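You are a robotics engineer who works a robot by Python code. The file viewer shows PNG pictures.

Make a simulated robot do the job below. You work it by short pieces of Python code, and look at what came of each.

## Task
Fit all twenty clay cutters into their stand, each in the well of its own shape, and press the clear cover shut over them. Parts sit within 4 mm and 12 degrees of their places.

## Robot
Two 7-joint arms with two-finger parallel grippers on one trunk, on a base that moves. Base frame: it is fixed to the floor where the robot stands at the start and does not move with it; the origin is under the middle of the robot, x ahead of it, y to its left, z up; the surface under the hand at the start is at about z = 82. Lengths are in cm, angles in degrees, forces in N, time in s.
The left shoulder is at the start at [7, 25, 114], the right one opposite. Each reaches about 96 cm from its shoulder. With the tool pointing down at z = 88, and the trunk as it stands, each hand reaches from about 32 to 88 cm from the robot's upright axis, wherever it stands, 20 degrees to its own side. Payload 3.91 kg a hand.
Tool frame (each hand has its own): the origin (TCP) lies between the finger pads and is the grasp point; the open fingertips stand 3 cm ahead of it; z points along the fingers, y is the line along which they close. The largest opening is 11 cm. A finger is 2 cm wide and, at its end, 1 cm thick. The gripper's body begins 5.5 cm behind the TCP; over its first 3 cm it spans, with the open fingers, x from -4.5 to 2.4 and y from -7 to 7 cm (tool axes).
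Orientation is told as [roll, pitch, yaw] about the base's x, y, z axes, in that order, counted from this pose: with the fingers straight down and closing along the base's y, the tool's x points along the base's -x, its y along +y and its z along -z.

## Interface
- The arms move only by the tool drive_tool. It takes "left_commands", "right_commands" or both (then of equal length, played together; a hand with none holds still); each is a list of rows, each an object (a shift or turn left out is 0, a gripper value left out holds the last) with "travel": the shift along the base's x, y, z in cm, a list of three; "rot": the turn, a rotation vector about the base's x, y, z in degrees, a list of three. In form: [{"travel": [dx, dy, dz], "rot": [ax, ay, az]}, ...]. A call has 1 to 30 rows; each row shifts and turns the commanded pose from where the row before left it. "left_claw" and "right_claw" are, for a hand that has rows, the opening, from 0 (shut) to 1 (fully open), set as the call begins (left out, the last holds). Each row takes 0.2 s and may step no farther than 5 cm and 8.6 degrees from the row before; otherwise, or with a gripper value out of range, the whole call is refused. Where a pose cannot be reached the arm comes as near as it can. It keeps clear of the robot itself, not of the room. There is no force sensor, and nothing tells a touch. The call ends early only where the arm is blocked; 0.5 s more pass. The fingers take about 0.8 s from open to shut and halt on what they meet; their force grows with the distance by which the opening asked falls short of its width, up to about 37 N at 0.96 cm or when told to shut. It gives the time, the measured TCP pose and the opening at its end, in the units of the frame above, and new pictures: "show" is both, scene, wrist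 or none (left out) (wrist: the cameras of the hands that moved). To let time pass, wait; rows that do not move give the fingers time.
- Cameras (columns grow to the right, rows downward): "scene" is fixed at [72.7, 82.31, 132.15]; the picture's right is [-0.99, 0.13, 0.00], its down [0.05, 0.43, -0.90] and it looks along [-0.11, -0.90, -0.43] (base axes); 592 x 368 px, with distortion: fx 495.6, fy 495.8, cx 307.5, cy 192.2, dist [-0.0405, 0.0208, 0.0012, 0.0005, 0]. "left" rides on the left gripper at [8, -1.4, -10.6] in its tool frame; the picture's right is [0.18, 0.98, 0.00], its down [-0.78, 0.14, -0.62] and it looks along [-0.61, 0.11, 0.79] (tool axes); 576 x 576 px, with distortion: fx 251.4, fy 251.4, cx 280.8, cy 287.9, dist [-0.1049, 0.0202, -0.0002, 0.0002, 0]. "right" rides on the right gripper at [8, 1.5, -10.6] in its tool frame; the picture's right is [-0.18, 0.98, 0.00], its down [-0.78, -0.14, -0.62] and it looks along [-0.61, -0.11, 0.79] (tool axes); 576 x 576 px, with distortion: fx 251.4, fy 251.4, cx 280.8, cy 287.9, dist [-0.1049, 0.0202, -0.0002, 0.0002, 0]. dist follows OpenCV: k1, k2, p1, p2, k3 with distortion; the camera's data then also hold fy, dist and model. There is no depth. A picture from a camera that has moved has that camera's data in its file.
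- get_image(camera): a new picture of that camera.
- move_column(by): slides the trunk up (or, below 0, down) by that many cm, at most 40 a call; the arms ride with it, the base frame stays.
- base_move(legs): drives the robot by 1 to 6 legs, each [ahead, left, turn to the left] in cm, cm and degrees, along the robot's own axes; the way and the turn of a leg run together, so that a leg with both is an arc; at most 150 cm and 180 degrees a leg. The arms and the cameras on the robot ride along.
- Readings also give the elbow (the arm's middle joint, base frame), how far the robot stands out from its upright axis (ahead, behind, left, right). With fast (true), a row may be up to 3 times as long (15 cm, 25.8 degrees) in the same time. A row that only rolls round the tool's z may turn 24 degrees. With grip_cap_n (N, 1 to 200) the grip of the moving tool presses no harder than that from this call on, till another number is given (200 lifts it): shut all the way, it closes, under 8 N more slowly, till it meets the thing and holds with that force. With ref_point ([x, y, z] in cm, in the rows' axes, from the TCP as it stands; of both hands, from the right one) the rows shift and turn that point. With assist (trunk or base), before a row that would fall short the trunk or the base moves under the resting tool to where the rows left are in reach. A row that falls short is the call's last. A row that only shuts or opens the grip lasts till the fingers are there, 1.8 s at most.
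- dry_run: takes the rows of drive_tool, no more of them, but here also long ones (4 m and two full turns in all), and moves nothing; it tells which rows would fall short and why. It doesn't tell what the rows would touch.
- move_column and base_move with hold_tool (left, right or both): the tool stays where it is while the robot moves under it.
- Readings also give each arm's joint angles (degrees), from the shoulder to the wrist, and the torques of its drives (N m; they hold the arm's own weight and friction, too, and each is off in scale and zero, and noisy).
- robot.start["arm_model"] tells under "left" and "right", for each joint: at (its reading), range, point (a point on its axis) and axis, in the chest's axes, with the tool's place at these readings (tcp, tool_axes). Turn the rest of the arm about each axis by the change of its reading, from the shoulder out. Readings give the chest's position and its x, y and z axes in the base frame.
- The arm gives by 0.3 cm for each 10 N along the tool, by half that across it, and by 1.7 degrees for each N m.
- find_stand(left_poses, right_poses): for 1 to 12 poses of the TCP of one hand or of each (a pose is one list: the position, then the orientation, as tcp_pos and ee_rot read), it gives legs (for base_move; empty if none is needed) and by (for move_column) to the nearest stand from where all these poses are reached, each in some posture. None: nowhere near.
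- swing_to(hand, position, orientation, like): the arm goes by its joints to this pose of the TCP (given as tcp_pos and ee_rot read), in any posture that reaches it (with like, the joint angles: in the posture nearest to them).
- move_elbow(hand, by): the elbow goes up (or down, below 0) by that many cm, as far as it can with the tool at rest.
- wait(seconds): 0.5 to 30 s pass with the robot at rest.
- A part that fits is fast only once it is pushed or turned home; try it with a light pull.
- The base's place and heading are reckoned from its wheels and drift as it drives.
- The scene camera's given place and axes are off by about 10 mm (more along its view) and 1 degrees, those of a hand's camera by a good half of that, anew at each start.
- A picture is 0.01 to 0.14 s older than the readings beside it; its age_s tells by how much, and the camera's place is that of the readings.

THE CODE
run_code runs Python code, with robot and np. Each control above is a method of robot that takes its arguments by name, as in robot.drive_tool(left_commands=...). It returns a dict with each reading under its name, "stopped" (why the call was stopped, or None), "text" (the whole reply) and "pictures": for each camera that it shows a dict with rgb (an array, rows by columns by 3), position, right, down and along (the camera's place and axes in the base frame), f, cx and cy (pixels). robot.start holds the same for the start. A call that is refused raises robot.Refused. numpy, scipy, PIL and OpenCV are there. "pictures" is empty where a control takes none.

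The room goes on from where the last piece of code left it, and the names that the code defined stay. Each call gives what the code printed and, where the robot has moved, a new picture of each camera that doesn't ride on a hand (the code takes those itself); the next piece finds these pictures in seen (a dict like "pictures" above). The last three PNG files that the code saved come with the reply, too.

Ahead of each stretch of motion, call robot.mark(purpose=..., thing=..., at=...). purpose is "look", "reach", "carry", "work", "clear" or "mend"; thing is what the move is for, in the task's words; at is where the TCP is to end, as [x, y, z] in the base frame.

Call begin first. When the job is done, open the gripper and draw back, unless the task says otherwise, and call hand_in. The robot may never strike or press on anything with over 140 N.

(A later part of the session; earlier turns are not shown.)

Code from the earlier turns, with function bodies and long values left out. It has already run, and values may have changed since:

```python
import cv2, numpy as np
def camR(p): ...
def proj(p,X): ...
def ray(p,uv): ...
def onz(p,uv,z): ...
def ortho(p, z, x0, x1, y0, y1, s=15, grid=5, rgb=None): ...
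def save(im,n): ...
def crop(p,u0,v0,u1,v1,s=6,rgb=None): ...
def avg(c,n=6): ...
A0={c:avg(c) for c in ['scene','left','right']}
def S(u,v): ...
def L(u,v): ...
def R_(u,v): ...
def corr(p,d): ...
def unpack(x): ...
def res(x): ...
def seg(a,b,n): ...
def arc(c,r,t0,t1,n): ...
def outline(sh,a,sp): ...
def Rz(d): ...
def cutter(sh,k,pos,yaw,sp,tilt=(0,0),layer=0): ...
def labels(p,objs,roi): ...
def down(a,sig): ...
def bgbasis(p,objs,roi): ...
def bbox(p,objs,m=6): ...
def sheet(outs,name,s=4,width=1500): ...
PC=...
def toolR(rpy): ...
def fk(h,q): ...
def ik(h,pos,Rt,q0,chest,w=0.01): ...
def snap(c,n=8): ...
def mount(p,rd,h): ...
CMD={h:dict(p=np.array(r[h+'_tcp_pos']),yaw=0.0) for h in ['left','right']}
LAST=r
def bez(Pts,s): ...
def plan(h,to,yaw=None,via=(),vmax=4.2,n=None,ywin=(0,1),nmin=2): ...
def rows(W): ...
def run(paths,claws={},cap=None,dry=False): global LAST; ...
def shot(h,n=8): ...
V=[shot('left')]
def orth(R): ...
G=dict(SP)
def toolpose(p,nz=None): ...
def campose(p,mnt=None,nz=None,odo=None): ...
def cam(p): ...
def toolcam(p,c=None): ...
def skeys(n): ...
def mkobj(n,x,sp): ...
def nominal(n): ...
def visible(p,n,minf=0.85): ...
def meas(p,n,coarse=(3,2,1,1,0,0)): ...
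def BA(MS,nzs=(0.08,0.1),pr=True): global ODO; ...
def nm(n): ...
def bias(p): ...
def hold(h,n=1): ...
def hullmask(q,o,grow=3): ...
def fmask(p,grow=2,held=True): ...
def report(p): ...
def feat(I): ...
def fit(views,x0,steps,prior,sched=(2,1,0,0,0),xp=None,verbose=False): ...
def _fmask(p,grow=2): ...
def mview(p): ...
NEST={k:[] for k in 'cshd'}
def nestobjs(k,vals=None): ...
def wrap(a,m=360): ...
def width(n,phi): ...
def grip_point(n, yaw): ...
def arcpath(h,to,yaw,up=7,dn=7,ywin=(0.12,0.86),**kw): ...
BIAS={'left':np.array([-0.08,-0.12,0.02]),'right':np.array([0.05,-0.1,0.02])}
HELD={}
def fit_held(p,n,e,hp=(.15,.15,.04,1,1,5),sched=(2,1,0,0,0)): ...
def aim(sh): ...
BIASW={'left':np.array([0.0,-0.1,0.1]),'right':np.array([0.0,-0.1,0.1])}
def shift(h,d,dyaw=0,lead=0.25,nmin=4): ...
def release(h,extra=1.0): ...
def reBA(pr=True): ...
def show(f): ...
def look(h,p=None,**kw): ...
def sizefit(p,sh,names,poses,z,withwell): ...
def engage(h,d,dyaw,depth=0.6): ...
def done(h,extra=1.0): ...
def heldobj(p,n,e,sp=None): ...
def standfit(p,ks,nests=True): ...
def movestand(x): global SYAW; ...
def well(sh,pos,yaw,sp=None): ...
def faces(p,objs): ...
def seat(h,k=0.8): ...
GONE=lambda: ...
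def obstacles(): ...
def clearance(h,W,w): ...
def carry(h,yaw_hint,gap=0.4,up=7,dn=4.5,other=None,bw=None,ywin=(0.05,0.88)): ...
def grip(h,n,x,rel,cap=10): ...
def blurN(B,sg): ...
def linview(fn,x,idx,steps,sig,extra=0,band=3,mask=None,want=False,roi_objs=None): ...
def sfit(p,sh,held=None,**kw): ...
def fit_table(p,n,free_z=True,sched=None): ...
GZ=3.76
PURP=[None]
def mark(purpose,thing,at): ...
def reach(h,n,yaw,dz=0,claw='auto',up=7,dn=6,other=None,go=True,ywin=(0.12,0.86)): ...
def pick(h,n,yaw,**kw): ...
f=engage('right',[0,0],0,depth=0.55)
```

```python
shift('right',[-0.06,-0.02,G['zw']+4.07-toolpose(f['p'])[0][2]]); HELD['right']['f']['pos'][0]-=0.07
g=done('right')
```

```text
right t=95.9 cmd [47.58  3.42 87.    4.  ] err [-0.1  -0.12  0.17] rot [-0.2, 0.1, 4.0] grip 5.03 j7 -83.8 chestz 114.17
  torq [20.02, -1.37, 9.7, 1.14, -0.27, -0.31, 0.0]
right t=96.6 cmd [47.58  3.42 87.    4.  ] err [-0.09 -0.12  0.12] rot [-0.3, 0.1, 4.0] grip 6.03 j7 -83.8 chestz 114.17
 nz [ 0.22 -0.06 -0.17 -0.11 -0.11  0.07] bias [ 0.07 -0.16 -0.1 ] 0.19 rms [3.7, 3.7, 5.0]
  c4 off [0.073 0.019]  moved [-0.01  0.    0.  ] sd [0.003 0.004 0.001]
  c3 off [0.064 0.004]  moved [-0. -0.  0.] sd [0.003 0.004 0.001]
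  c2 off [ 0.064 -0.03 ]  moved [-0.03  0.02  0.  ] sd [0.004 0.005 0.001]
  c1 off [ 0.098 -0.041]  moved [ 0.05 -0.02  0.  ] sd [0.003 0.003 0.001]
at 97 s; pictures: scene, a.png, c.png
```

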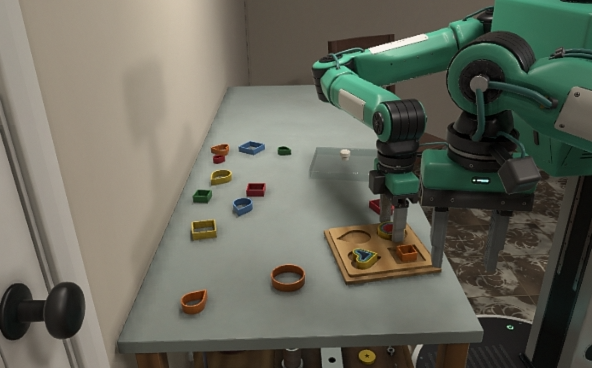

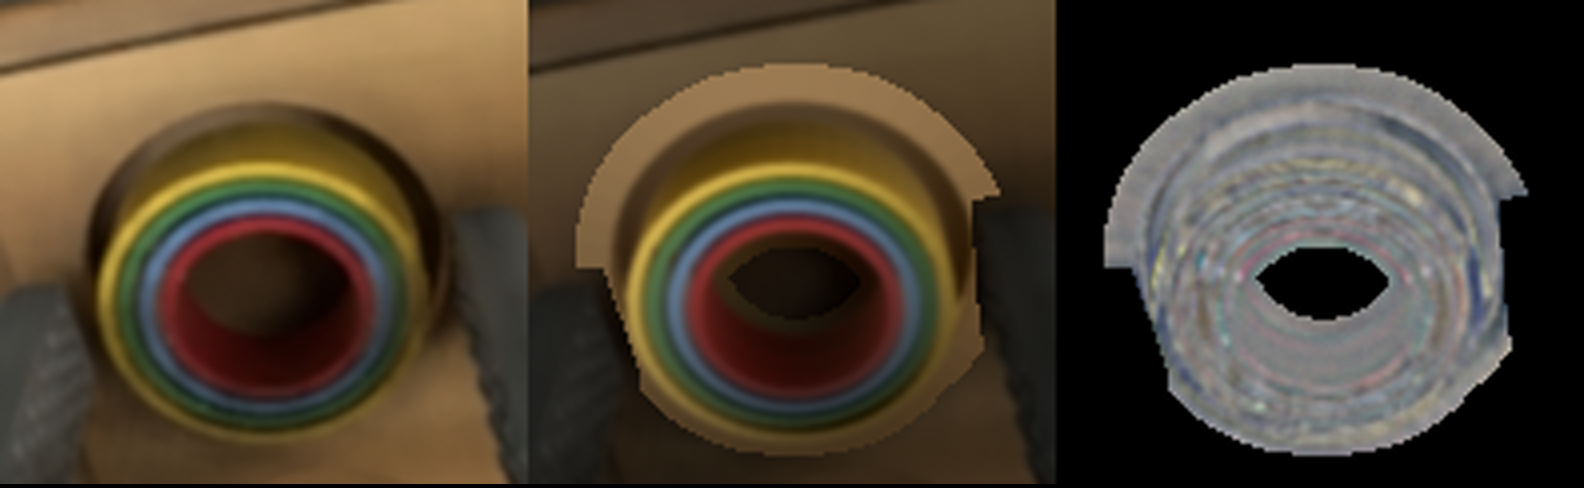

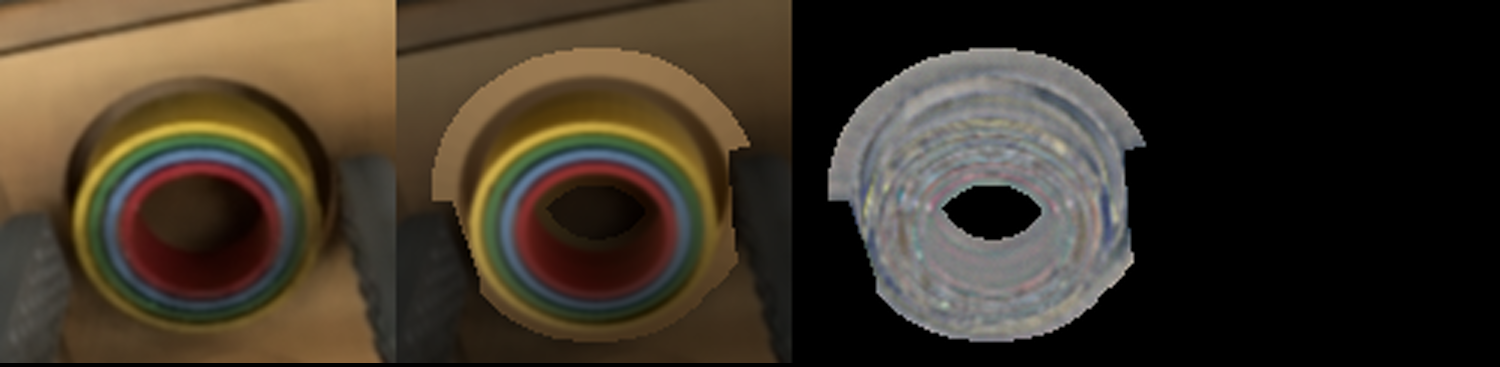

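```python
q=cam(A0['scene'])
def ony(uv,y):
    d=ray(q,[uv])[0]; return q['position']+d*(y-q['position'][1])/d[1]
for lab,uv,tc in[('left h2 housing',(177,150),(79.95,8.2)),('left h2 body',(182,215),(79.95,8.2)),('right s4 housing',(257,100),(66.9,-17.9)),('right s4 box',(259,152),(66.9,-17.9)),('right c2 housing',(295,102),(59.25,-16.5)),('right c2 box',(296,152),(59.25,-16.5)),('left h3 housing',(246,178),(69.4,22.45))]:
    X=ony(uv,tc[1]); print(lab,round(X[0]-tc[0],1),round(X[2],1))
pw=V[9]; save(crop(pw,376,240,576,480,4),'a.png'); save(crop(A0['scene'],90,250,190,368,7),'b.png'); save(crop(A0['scene'],190,50,290,130,7),'c.png')
```

```text
left h2 housing 4.7 104.4
left h2 body 5.3 92.8
right s4 housing 4.4 104.5
right s4 box 4.7 93.1
right c2 housing 4.4 104.1
right c2 box 4.4 93.1
left h3 housing 4.5 105.2
at 97 s; pictures: a.png, b.png, c.png
```

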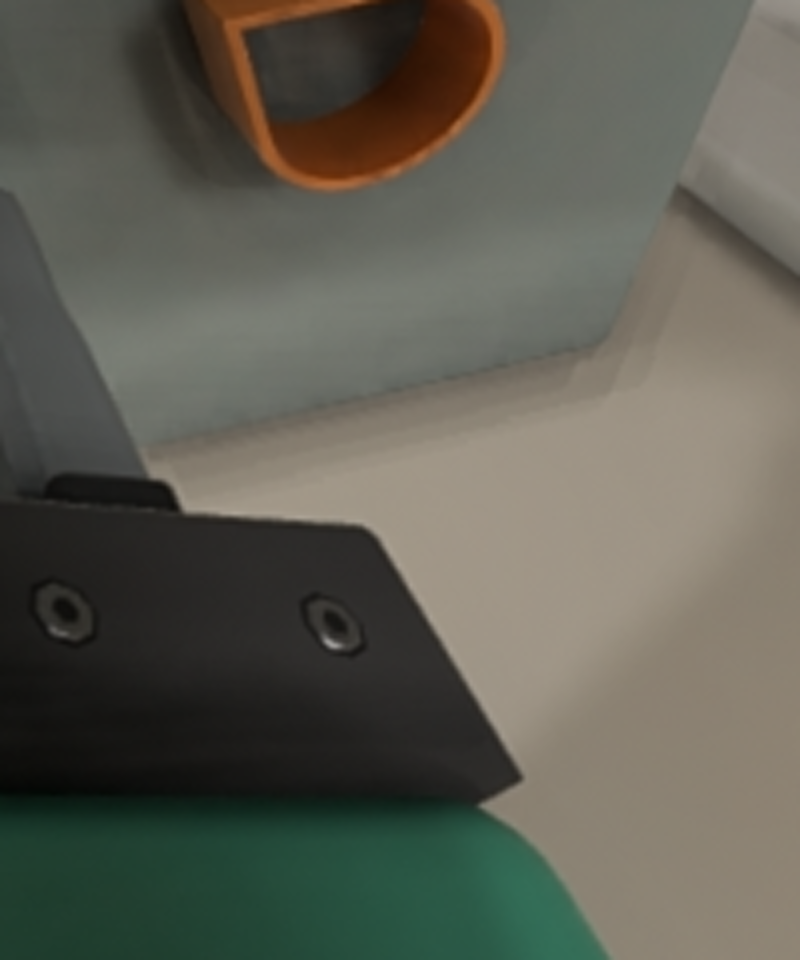

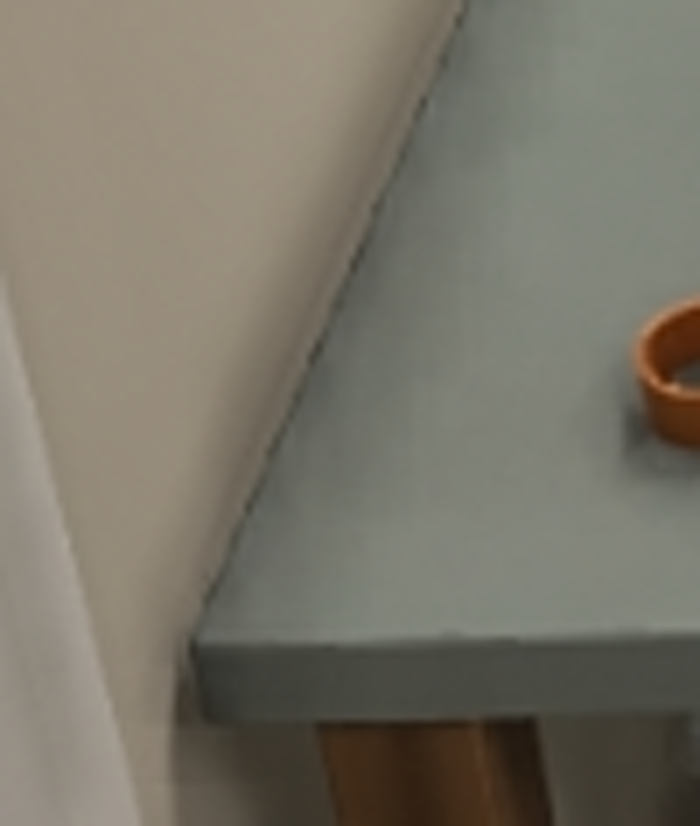

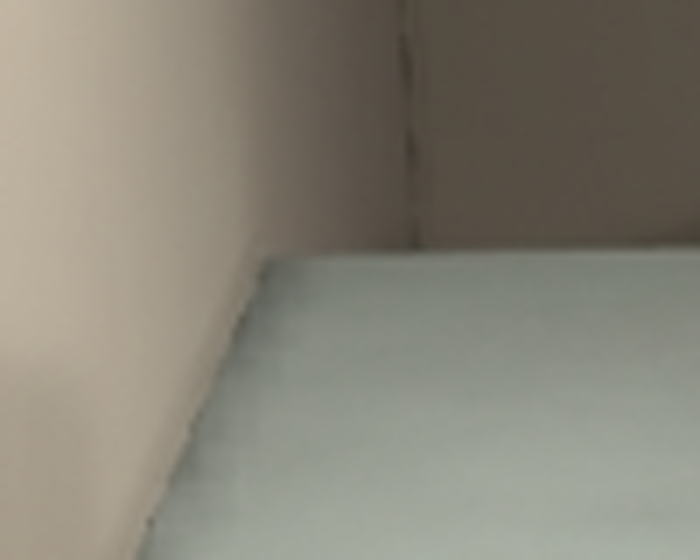

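```python
PC['s3']=[84.7,-19.5,-13.5]
e=pick('right','s3',-13.0,claw=None)
f=carry('right',4,bw=[0.05,-0.12,-0.08])
```

```text
s3 width 3.36 rows 14 every row is in reach {'s3': 1.18, 'nest c': 0.24, 'stand': 0.39, 'wall': 1.1}
right t=99.9 cmd [ 84.67 -19.38  85.61 -13.  ] err [-0.1  -0.1  -0.05] rot [0.1, 0.1, -12.9] grip 6.03 j7 -135.4 chestz 114.07
 fit [ 84.77 -19.62  81.84 -14.28] was [ 84.7 -19.5 -13.5] rel [-0.03 -0.19  3.67] rms 3.5
 grip point off [-0.02 -0.18]
right t=101.8 cmd [ 84.67 -19.38  85.61 -13.  ] err [-0.08 -0.15 -0.08] rot [-0.4, -0.1, -12.8] grip 3.33 j7 -135.3 chestz 114.07
 in hand [-0.02 -0.04  3.71  0.03 -0.58  0.21] from [-0.03 -0.19  3.67 -1.53] rms 2.9 width 3.33 3.36
rows 15 every row is in reach {'nest s': 0.51, 'stand': 1.48, 'wall': 1.1}
right t=105.3 cmd [46.86 10.9  88.56  4.48] err [ 0.02 -0.23  0.06] rot [-0.2, 0.1, 4.6] grip 3.33 j7 -83.3 chestz 114.2
 nz [ 0.    0.09 -0.18 -0.13 -0.01  0.15] bias [ 0.07 -0.29 -0.07] 0.39 rms [3.4, 3.8, 6.0, 1.8]
  s4 off [-0.059 -0.021] 0.9 moved [0.   0.02 0.46] sd [0.006 0.008 0.288]
  held s3 e [-0.02 -0.05  3.71  0.06 -0.44  0.11] sd [0.   0.   0.01 0.05 0.08 0.09] off [-0.046 -0.234  1.986] 0.7 lean [-0.3  0.3]
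  to nest [-0.014  0.213  0.172] gap 0.41
at 105 s; pictures: scene, b.png, a.png
```

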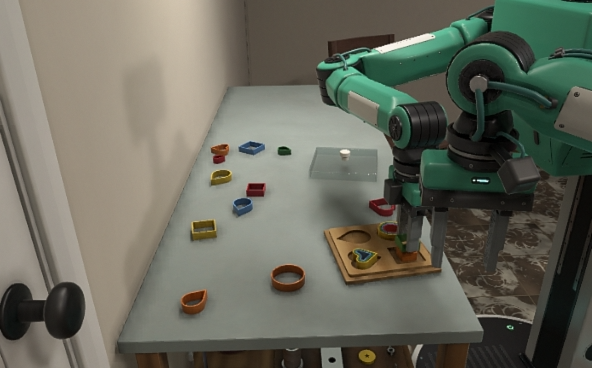

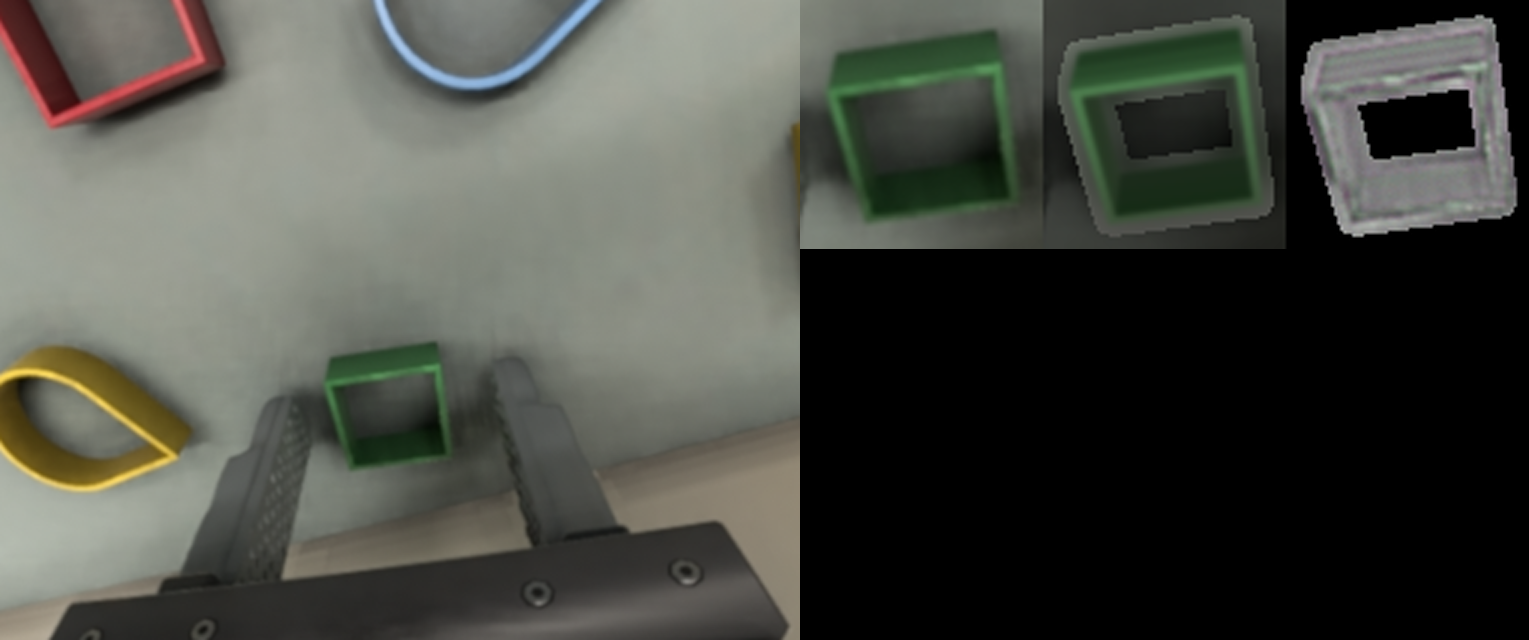

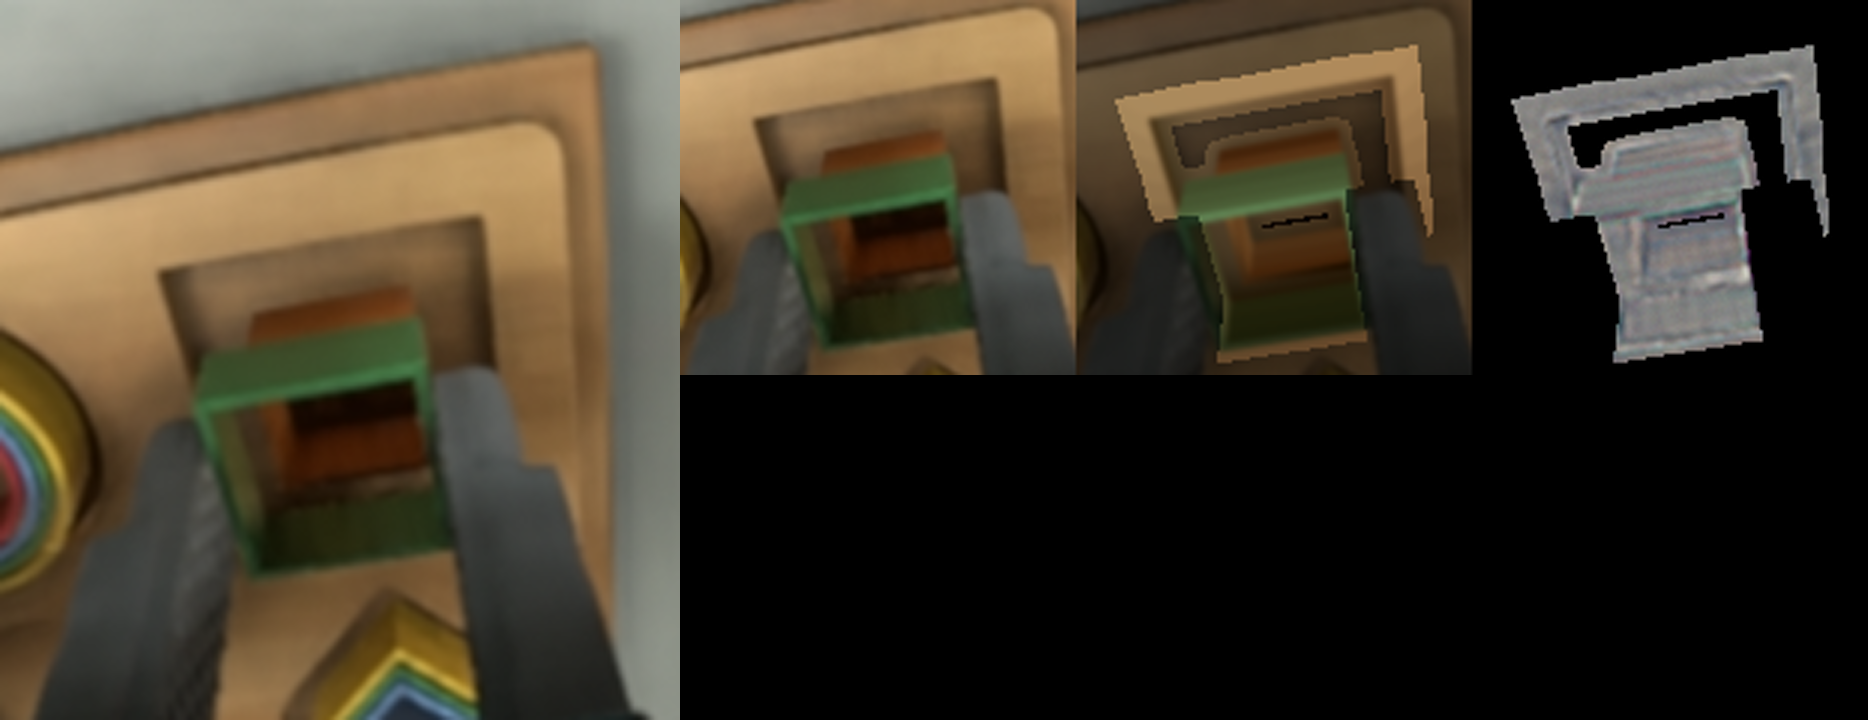

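```python
MB={'right':np.array([0.07,-0.08]),'left':np.array([0.0,-0.15])}
def corr_cmd(h):
    f=HELD[h]['f']; b,_=bias(f['p']); return f['d'][:2]-0.35*(MB[h]-b[:2])
def insert(h,tol=0.09,depth=0.55,maxit=2):
    H=HELD[h]; assert abs(LAST[h+'_grip_width']-H['w'])<0.1
    for it in range(maxit+1):
        f=H['f']; H['e']=f['e']; gap=f['pos'][2]-G['zw']-G['h']; c=corr_cmd(h); dy=f['d'][2]
        if H['n'][0]!='c': dy=0.5*(dy+wrap(NEST[H['n'][0]][-1][3]-f['yaw'],90 if H['n'][0]=='s' else 360))
        if np.linalg.norm(f['d'][:2])<tol and abs(dy)<1.2: break
        assert it<maxit and np.linalg.norm(f['d'][:2])<0.6 and abs(dy)<5
        shift(h,np.r_[c,0.22-gap],dy,nmin=3); look(h)
    return engage(h,0.8*c,0.8*dy,depth)
f=insert('right')
```

```text
right t=106.2 cmd [46.84 11.04 88.37  4.42] err [-0.16 -0.15  0.07] rot [-0.2, 0.1, 4.6] grip 3.33 j7 -83.3 chestz 114.2
  torq [20.62, -2.31, 9.79, 0.59, -0.25, -0.3, -0.07]
 nz [ 0.15  0.1  -0.05 -0.19  0.02  0.1 ] bias [ 0.03 -0.19 -0.02] 0.41 rms [3.5, 3.7, 6.2, 1.7]
  s4 off [-0.053 -0.024] 0.7 moved [0.01 0.01 0.25] sd [0.006 0.005 0.214]
  held s3 e [-0.02 -0.04  3.72  0.05 -0.34  0.07] sd [0.   0.   0.01 0.05 0.08 0.09] off [-0.104  0.     1.842] 0.6 lean [-0.2  0.3]
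  to nest [ 0.051 -0.024  0.046] gap 0.27
right t=107.4 cmd [46.87 10.99 87.55  4.36] err [-0.01 -0.09  0.07] rot [-0.2, 0.1, 4.6] grip 3.33 j7 -83.5 chestz 114.2
  torq [20.34, -2.29, 9.94, 0.69, -0.15, -0.19, -0.02]
 nz [ 0.04 -0.05 -0.08 -0.24  0.03  0.13] bias [ 0.07 -0.12 -0.13] 0.47 rms [3.1, 3.6, 5.2, 1.7]
  s4 off [-0.062 -0.009] 0.9 moved [-0.    0.03  0.48] sd [0.007 0.006 0.209]
  held s3 e [-0.02 -0.05  3.72  0.04 -0.21 -0.07] sd [0.01 0.01 0.02 0.14 0.16 0.13] off [-0.031  0.017  0.903] 0.5 lean [-0.1  0.3]
  to nest [-0.031 -0.026  0.409] gap -0.67
  slip [-0.   -0.01  0.01 -0.01  0.13 -0.14]
at 107 s; pictures: scene, a.png
```

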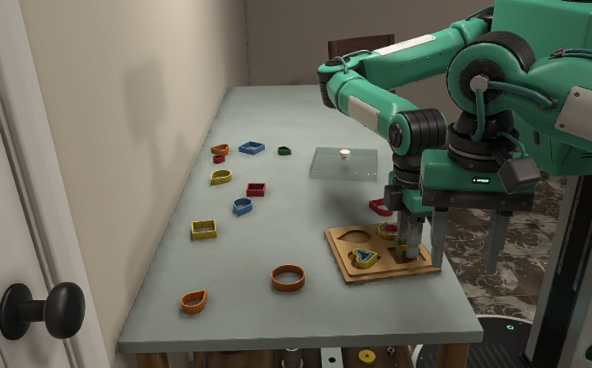

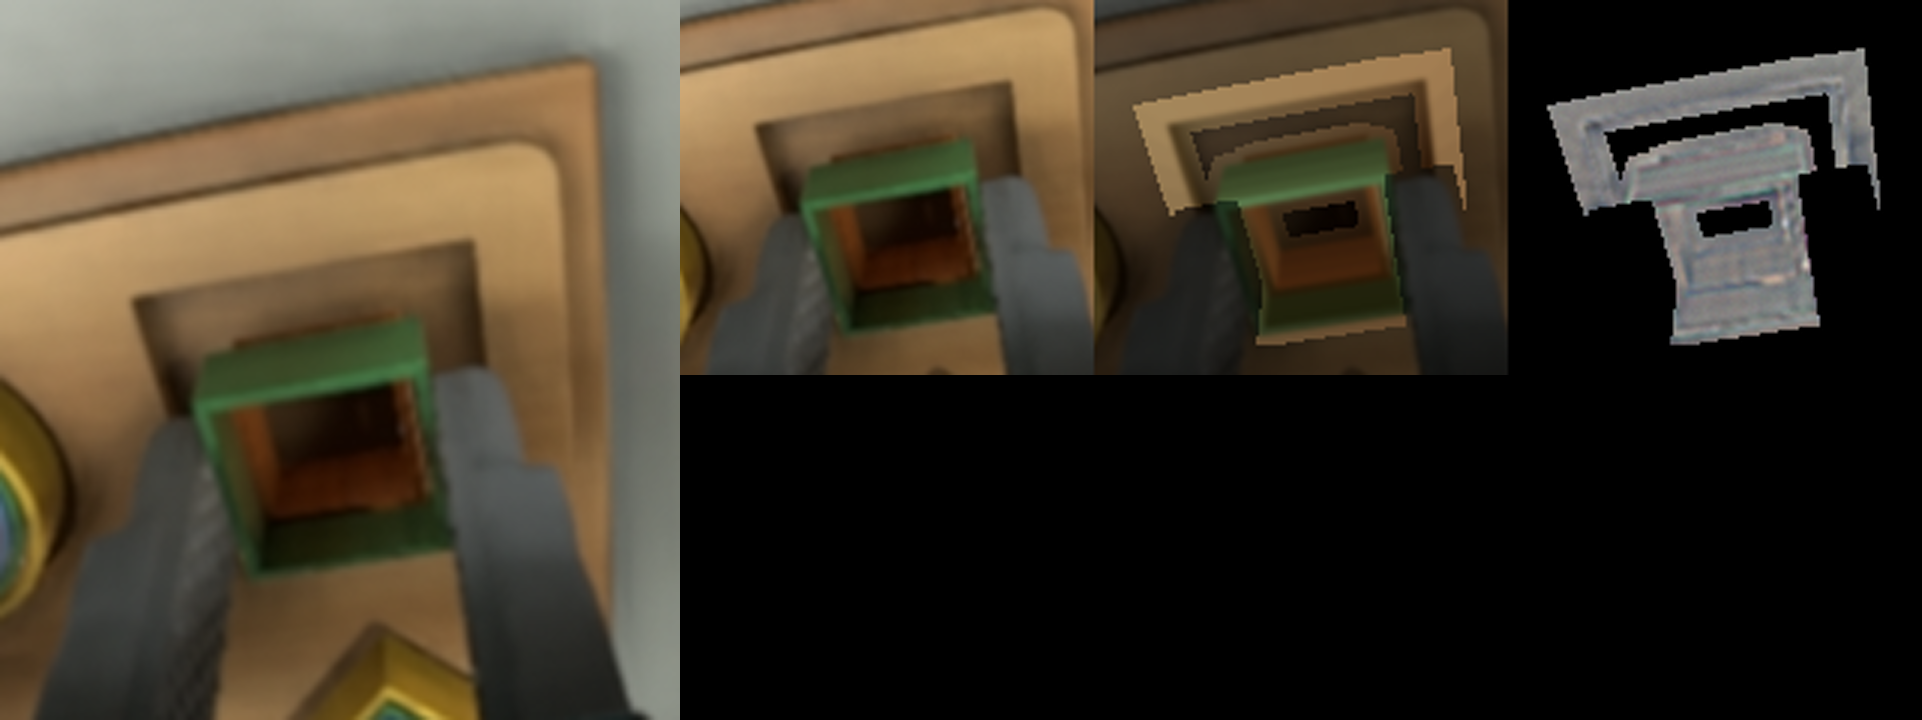

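```python
def carry(h,yaw_hint,gap=0.35,up=7,dn=4,other=None,bw=None,ywin=(0.05,0.88)):
    n,e=HELD[h]['n'],HELD[h]['e']; a=aim(n[0])
    yaw=yaw_hint if n[0]=='c' else yaw_hint+wrap(a[2]-e[5]-yaw_hint,90 if n[0]=='s' else 360)
    z=G['zw']+(G['h']+gap if NEST[n[0]] else 1.2)
    to=np.r_[a[:2],z]-toolR([0,0,yaw])@e[:3]-(BIASW[h] if bw is None else np.array(bw))
    W=arcpath(h,to+[0,0,1.1],yaw,up,dn,ywin=ywin); W=np.vstack([W]+[np.r_[to+[0,0,k],yaw] for k in(0.5,0.17,0)])
    paths={h:W}; paths.update(other or {}); t=run(paths,dry=True); C=clearance(h,W,HELD[h]['w']); print('rows',len(W)-1,t,C)
    assert 'every row is in reach' in t and all(v>=0.2 for v in C.values())
    mark('carry',nm(n),np.r_[to[:2],G['zw']+4.05])
    r=run(paths); assert abs(r[h+'_grip_width']-HELD[h]['w'])<0.1
    return look(h)
def finish(h,k=0.6,extra=1.0):
    H=HELD[h]; f=H['f']; sl=f['e']-H['e']
    assert abs(sl[2])<0.15 and abs(sl[4])<3 and abs(sl[5])<2.5 and f['pos'][2]<G['zw']+G['h']-0.25, 'check'
    seat(h,k); return done(h,extra)
BIASW['right']=np.array([0.05,-0.14,-0.08]); BIAS['right']=np.array([0.05,-0.12,0.0])
g=finish('right')
e=pick('right','s2',-9)
f=carry('right',4)
```

```text
right t=108.5 cmd [46.89 10.98 86.97  4.07] err [-0.03  0.02  0.06] rot [-0.2, 0.2, 4.2] grip 3.33 j7 -83.2 chestz 114.2
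  torq [20.16, -2.24, 10.14, 0.83, -0.16, -0.28, -0.07]
right t=109.1 cmd [46.89 10.98 86.97  4.07] err [-0.05  0.03  0.06] rot [-0.2, 0.3, 4.2] grip 4.31 j7 -83.2 chestz 114.2
 nz [ 0.17 -0.16 -0.28 -0.19  0.17  0.18] bias [ 0.03 -0.11 -0.11] 0.34 rms [3.7, 3.7, 5.8]
  s4 off [-0.079 -0.024] 0.4 moved [-0.02  0.01  0.03] sd [0.003 0.004 0.09 ]
  s3 off [-0.107  0.017] 0.4 moved [-0.09  0.01  0.19] sd [0.003 0.005 0.097]
s2 width 3.96 rows 13 every row is in reach {'s2': 0.9, 'nest c': 1.16, 'nest s': 1.2, 'stand': 0.36}
right t=112.2 cmd [ 72.78 -21.    85.55  -9.  ] err [-0.07 -0.18 -0.05] rot [-0.1, 0.4, -8.6] grip 6.12 j7 -119.9 chestz 114.01
 fit [ 72.66 -21.14  82.07  -8.4 ] was [ 72.83 -21.12  -9.25] rel [0.17 0.18 3.61] rms 4.1
 grip point off [0.19 0.18]
right t=113.7 cmd [ 72.78 -21.    85.55  -9.  ] err [-0.01 -0.39 -0.01] rot [0.0, 0.2, -9.1] grip 3.89 j7 -119.4 chestz 114.01
 in hand [ 0.2  -0.05  3.67  0.05 -0.83 -0.19] from [0.17 0.18 3.61 0.64] rms 3.4 width 3.89 3.96
rows 16 every row is in reach {'nest s': 0.46, 'stand': 1.44}
right t=117.3 cmd [47.03 11.   88.47  4.85] err [ 0.02 -0.22 -0.14] rot [0.1, 0.3, 4.8] grip 3.88 j7 -83.9 chestz 114.16
 nz [ 0.02 -0.14 -0.24 -0.17 -0.    0.08] bias [ 0.08 -0.28 -0.21] 0.07 rms [3.3, 3.8, 6.5, 1.6]
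  s4 off [-0.072 -0.03 ] 0.6 moved [ 0.01 -0.01  0.14] sd [0.011 0.007 0.297]
  s3 off [-0.074  0.008] -0.2 moved [ 0.03 -0.01 -0.54] sd [0.005 0.009 0.206]
  held s2 e [ 0.2  -0.04  3.67  0.05 -0.76 -0.22] sd [0.   0.   0.01 0.05 0.08 0.06] off [-0.094 -0.133  1.793] 0.4 lean [-0.5 -0. ]
  to nest [ 0.02   0.141 -0.583] gap 0.22
at 117 s; pictures: scene, c.png, b.png, a.png
```

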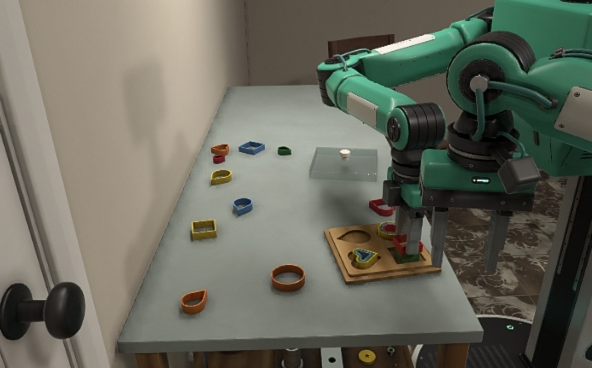

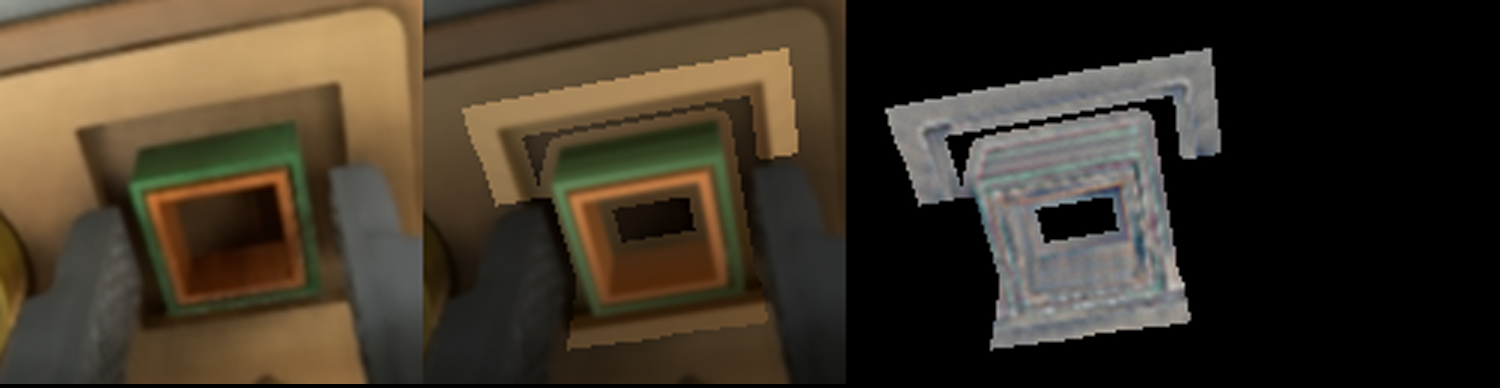

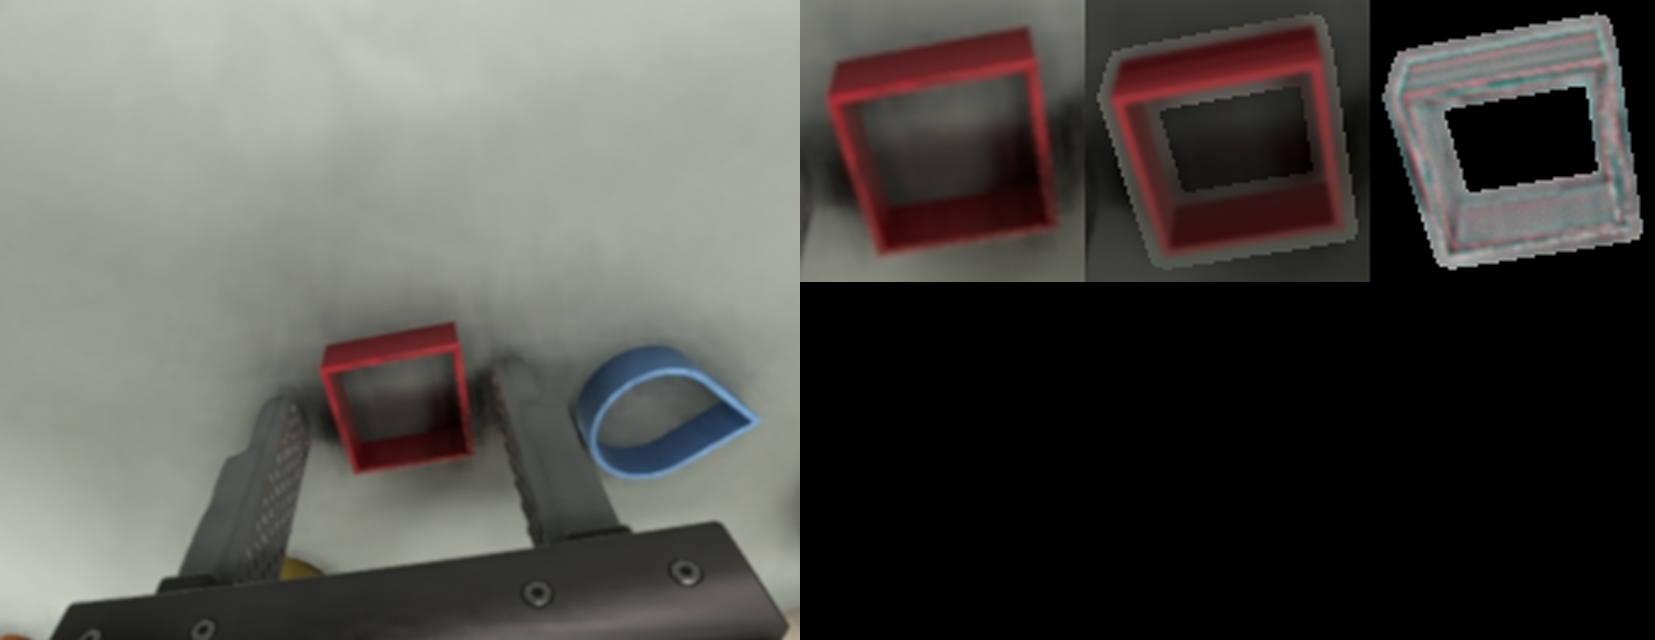

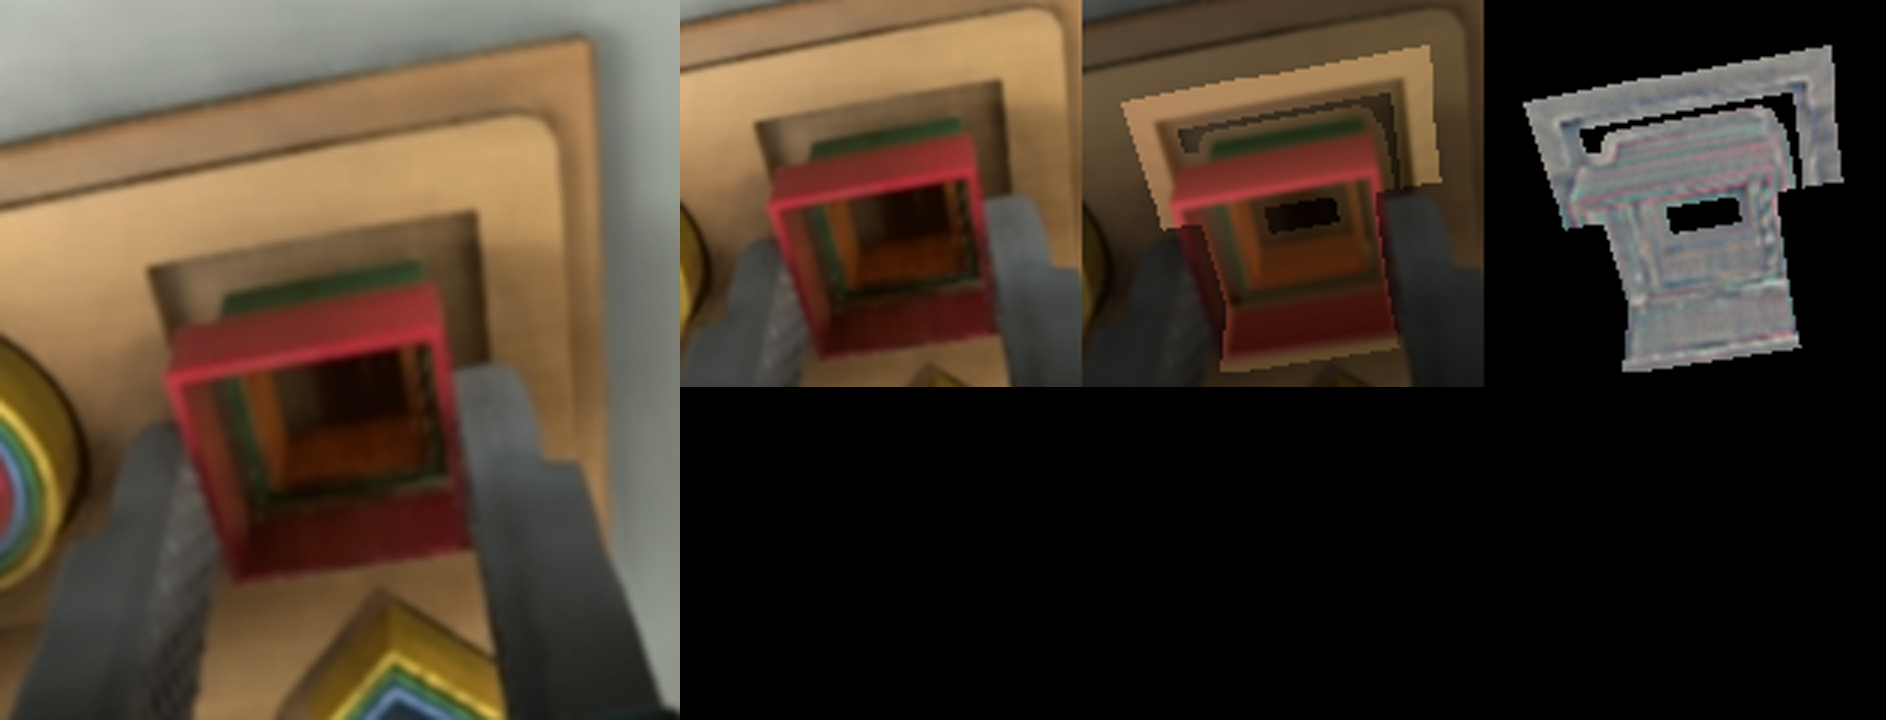

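```python
BIASW['right']=np.array([0.07,-0.24,-0.12])
f=insert('right')
```

```text
right t=118.0 cmd [47.06 11.07 88.47  4.54] err [-0.21 -0.25 -0.12] rot [0.1, 0.3, 4.8] grip 3.88 j7 -83.9 chestz 114.17
  torq [20.98, -1.57, 10.15, 0.78, -0.25, -0.27, -0.02]
 nz [ 0.24 -0.09 -0.15 -0.24 -0.01  0.13] bias [ 0.06 -0.25 -0.23] 0.39 rms [3.5, 3.9, 6.2, 1.6]
  s4 off [-0.07  -0.034] 0.2 moved [ 0.01 -0.01 -0.22] sd [0.011 0.007 0.303]
  s3 off [-0.076 -0.014] -0.0 moved [ 0.03 -0.03 -0.43] sd [0.005 0.007 0.204]
  held s2 e [ 0.2  -0.05  3.67  0.04 -0.71 -0.27] sd [0.   0.   0.01 0.05 0.08 0.06] off [-0.099 -0.032  1.772] 0.4 lean [-0.3 -0.1]
  to nest [ 0.023  0.017 -0.437] gap 0.2
right t=119.2 cmd [47.07 11.03 87.72  4.36] err [-0.03 -0.03 -0.05] rot [0.1, 0.3, 4.8] grip 3.88 j7 -84.0 chestz 114.16
  torq [20.49, -1.79, 10.12, 0.77, -0.27, -0.31, -0.04]
 nz [ 0.14 -0.1  -0.13 -0.29 -0.06  0.18] bias [ 0.1  -0.21 -0.09] 0.57 rms [3.3, 3.6, 4.9, 1.7]
  s4 off [-0.066 -0.037] 0.3 moved [ 0.01 -0.01 -0.18] sd [0.007 0.007 0.219]
  s3 off [-0.102  0.   ] 0.4 moved [ 0.   -0.02  0.04] sd [0.006 0.007 0.242]
  held s2 e [ 0.2  -0.06  3.75 -0.02  0.05 -0.29] sd [0.01 0.01 0.01 0.12 0.13 0.09] off [-0.038 -0.038  1.093] 0.4 lean [0.4 0.1]
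  to nest [-0.064  0.039  0.055] gap -0.48
  slip [-0.   -0.01  0.07 -0.06  0.76 -0.02]
at 119 s; pictures: scene, a.png
```

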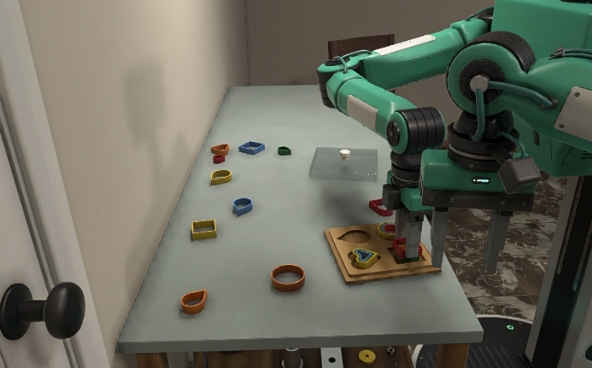

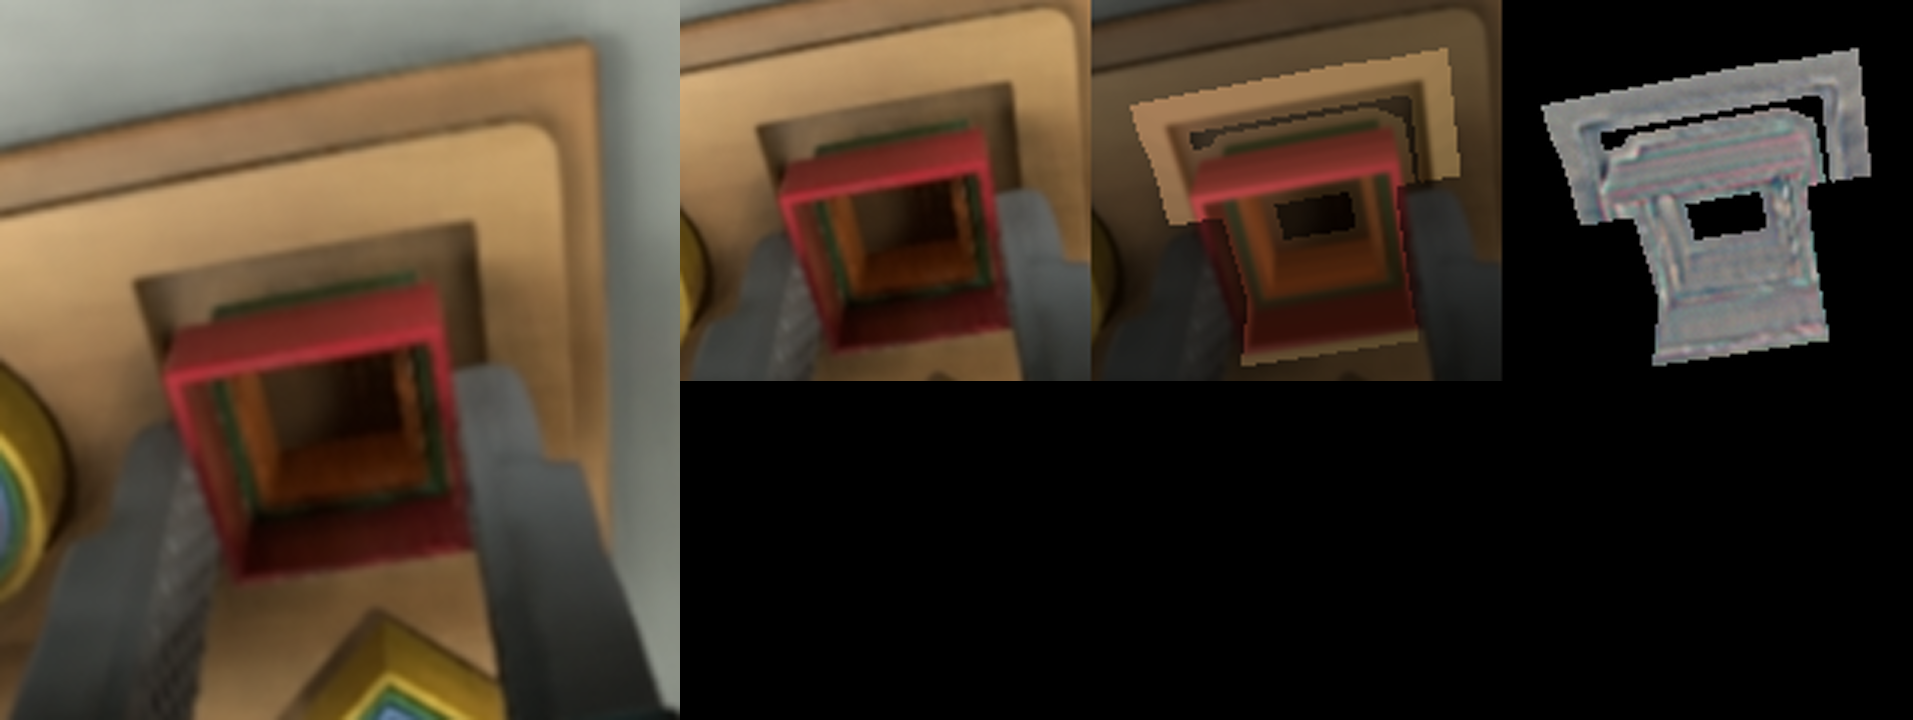

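```python
g=finish('right')
q=cam(A0['scene'])
fn=lambda x:(q,[cutter('h',1,(x[0],x[1],G['zt']),x[2],G),cutter('d',4,(x[3],x[4],G['zt']),x[5],G)])
best=[]
for y0 in(-163,-120,160,20):
    x_,sd,o,_=fit([dict(fn=fn,sig=.7)],[81.4,-48.2,-9,82.5,-41.3,y0],[.05,.1,2]*2,[1,1,20,1,1,40],sched=(1,1,.5,0,0,0)); best.append((o[0]['rms'],x_,o)); print(x_.round(2),round(o[0]['rms'],2))
_,x_,o=min(best,key=lambda t:t[0]); sheet(o,'a.png',8); PC['h1']=list(x_[:3]); PC['d4']=list(x_[3:])
p,x,rel=reach('right','d4',-8,dz=3,claw=None,dn=4)
```

```text
right t=120.3 cmd [47.1  11.05 86.93  4.14] err [-0.13 -0.21  0.12] rot [0.0, -0.3, 4.4] grip 3.88 j7 -83.5 chestz 114.17
  torq [20.06, -1.65, 10.19, 1.29, -0.21, -0.29, -0.08]
right t=120.9 cmd [47.1  11.05 86.93  4.14] err [-0.16 -0.21  0.13] rot [0.0, -0.2, 4.4] grip 4.92 j7 -83.5 chestz 114.17
 nz [-0.01 -0.01 -0.18 -0.04  0.17  0.19] bias [ 0.07 -0.32 -0.08] 0.34 rms [3.8, 3.6, 5.5]
  s4 off [-0.083 -0.028] 0.3 moved [-0.   -0.   -0.14] sd [0.003 0.004 0.08 ]
  s3 off [-0.105 -0.018] 0.1 moved [ 0.   -0.04 -0.3 ] sd [0.004 0.004 0.091]
  s2 off [-0.06  -0.059] 0.1 moved [-0.04 -0.04 -0.01] sd [0.003 0.004 0.071]
[  81.15  -48.28   -7.1    82.45  -41.48 -159.94] 7.13
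[  81.14  -48.28   -6.61   82.44  -41.47 -158.74] 7.19
[ 81.15 -48.29  -7.03  82.51 -41.54 176.1 ] 7.42
[ 81.16 -48.32  -8.2   81.9  -41.93  34.81] 8.12
d4 width 2.4 rows 18 every row is in reach {'nest s': 0.15, 'stand': 0.32, 'wall': 1.9}
Traceback (most recent call last):
  File "code64", line 9, in <module>
    p,x,rel=reach('right','d4',-8,dz=3,claw=None,dn=4)
            ~~~~~^^^^^^^^^^^^^^^^^^^^^^^^^^^^^^^^^^^^^
  File "code55", line 9, in reach
    assert 'every row is in reach' in t and all(v>=0.2 for k,v in C.items() if k!='stand')
           ^^^^^^^^^^^^^^^^^^^^^^^^^^^^^^^^^^^^^^^^^^^^^^^^^^^^^^^^^^^^^^^^^^^^^^^^^^^^^^^
AssertionError
at 121 s; pictures: scene, c.png, a.png
```

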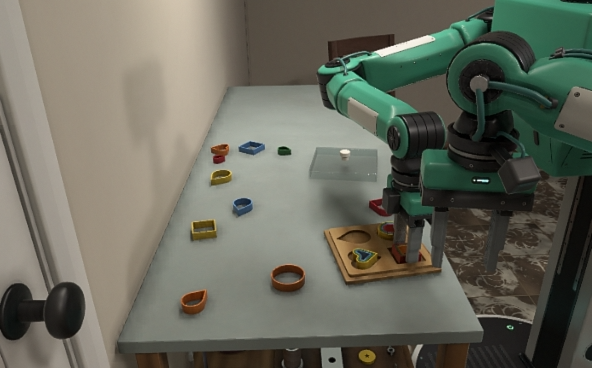

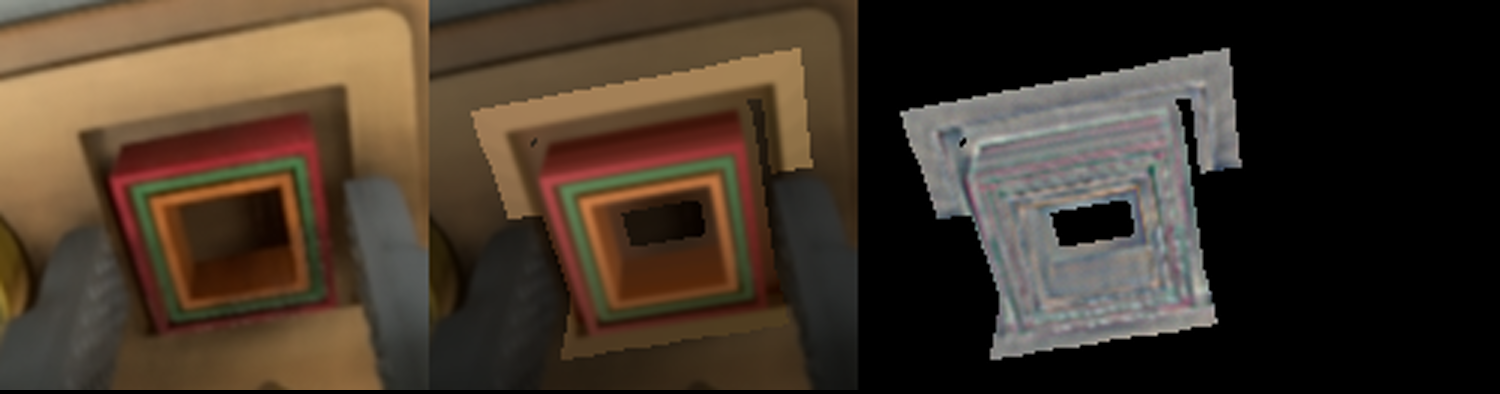

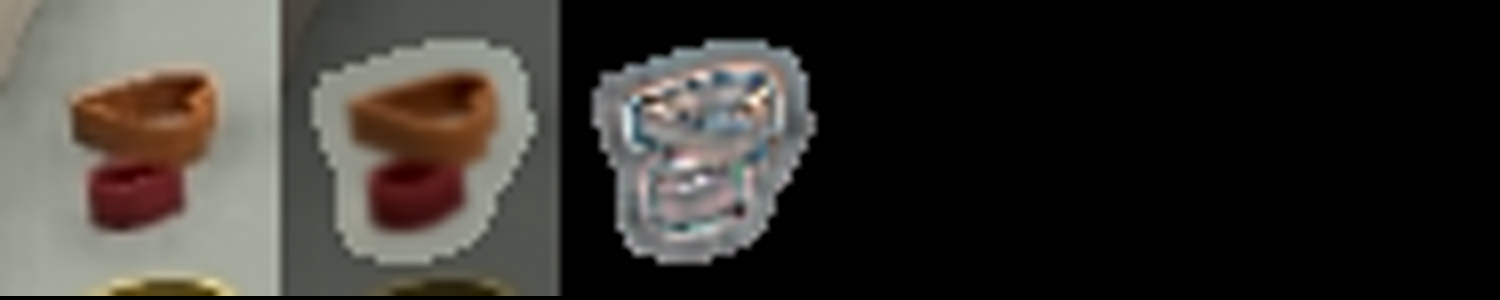

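```python
_arc=arcpath
def arcpath(h,to,yaw,up=7,dn=7,ywin=(0.12,0.86),**kw):
    if not up: return _arc(h,to,yaw,up,dn,ywin,**kw)
    c=CMD[h]; CMD[h]=dict(p=c['p']+[0,0,1.2],yaw=c['yaw'])
    try: W=_arc(h,to,yaw,up-1,dn,(max(0,ywin[0]-0.06),ywin[1]),**kw)
    finally: CMD[h]=c
    return np.vstack([np.r_[c['p'],c['yaw']],W])
p,x,rel=reach('right','d4',-8,dz=3,claw=None,dn=4,up=8)
x1,sd,o,_=fit_table(p,'h1'); print('h1',x1.round(2),round(o[0]['rms'],1)); sheet(o,'a.png',3)
```

```text
d4 width 2.4 rows 19 every row is in reach {'nest s': 0.15, 'stand': 0.32, 'wall': 1.9}
Traceback (most recent call last):
  File "code65", line 9, in <module>
    p,x,rel=reach('right','d4',-8,dz=3,claw=None,dn=4,up=8)
            ~~~~~^^^^^^^^^^^^^^^^^^^^^^^^^^^^^^^^^^^^^^^^^^
  File "code55", line 9, in reach
    assert 'every row is in reach' in t and all(v>=0.2 for k,v in C.items() if k!='stand')
           ^^^^^^^^^^^^^^^^^^^^^^^^^^^^^^^^^^^^^^^^^^^^^^^^^^^^^^^^^^^^^^^^^^^^^^^^^^^^^^^
AssertionError
at 121 s; pictures: scene
```

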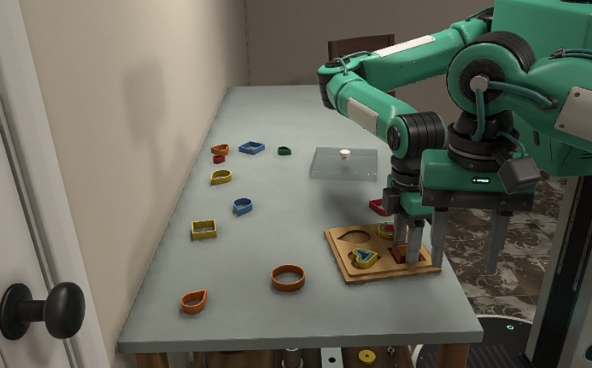

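```python
_clear=clearance
def clearance(h,W,w):
    ps_=[v for v in V if v['cam']==h]; W=W.copy()
    if ps_ and np.linalg.norm(ps_[-1]['cmd']['p']-W[0,:3])<0.05: W[:3,:2]+=bias(ps_[-1])[0][:2]
    return _clear(h,W,w)
p,x,rel=reach('right','d4',-8,dz=3,claw=None,dn=4,up=8)
x1,sd,o,_=fit_table(p,'h1'); print('h1',x1.round(2),round(o[0]['rms'],1)); sheet(o,'a.png',3)
```

```text
d4 width 2.4 rows 19 every row is in reach {'nest s': 0.47, 'stand': 0.32, 'wall': 1.9}
right t=125.3 cmd [ 82.37 -41.36  88.55  -8.  ] err [-0.   -0.19 -0.15] rot [-0.1, 0.3, -7.9] grip 4.92 j7 -152.5 chestz 114.32
 fit [  82.26  -41.08   81.84 -169.55] was [  82.45  -41.48 -159.94] rel [0.13 0.6  6.78] rms 3.7
h1 [ 80.84 -47.9   81.96  -7.38] 4.2
at 125 s; pictures: scene, b.png, a.png
```

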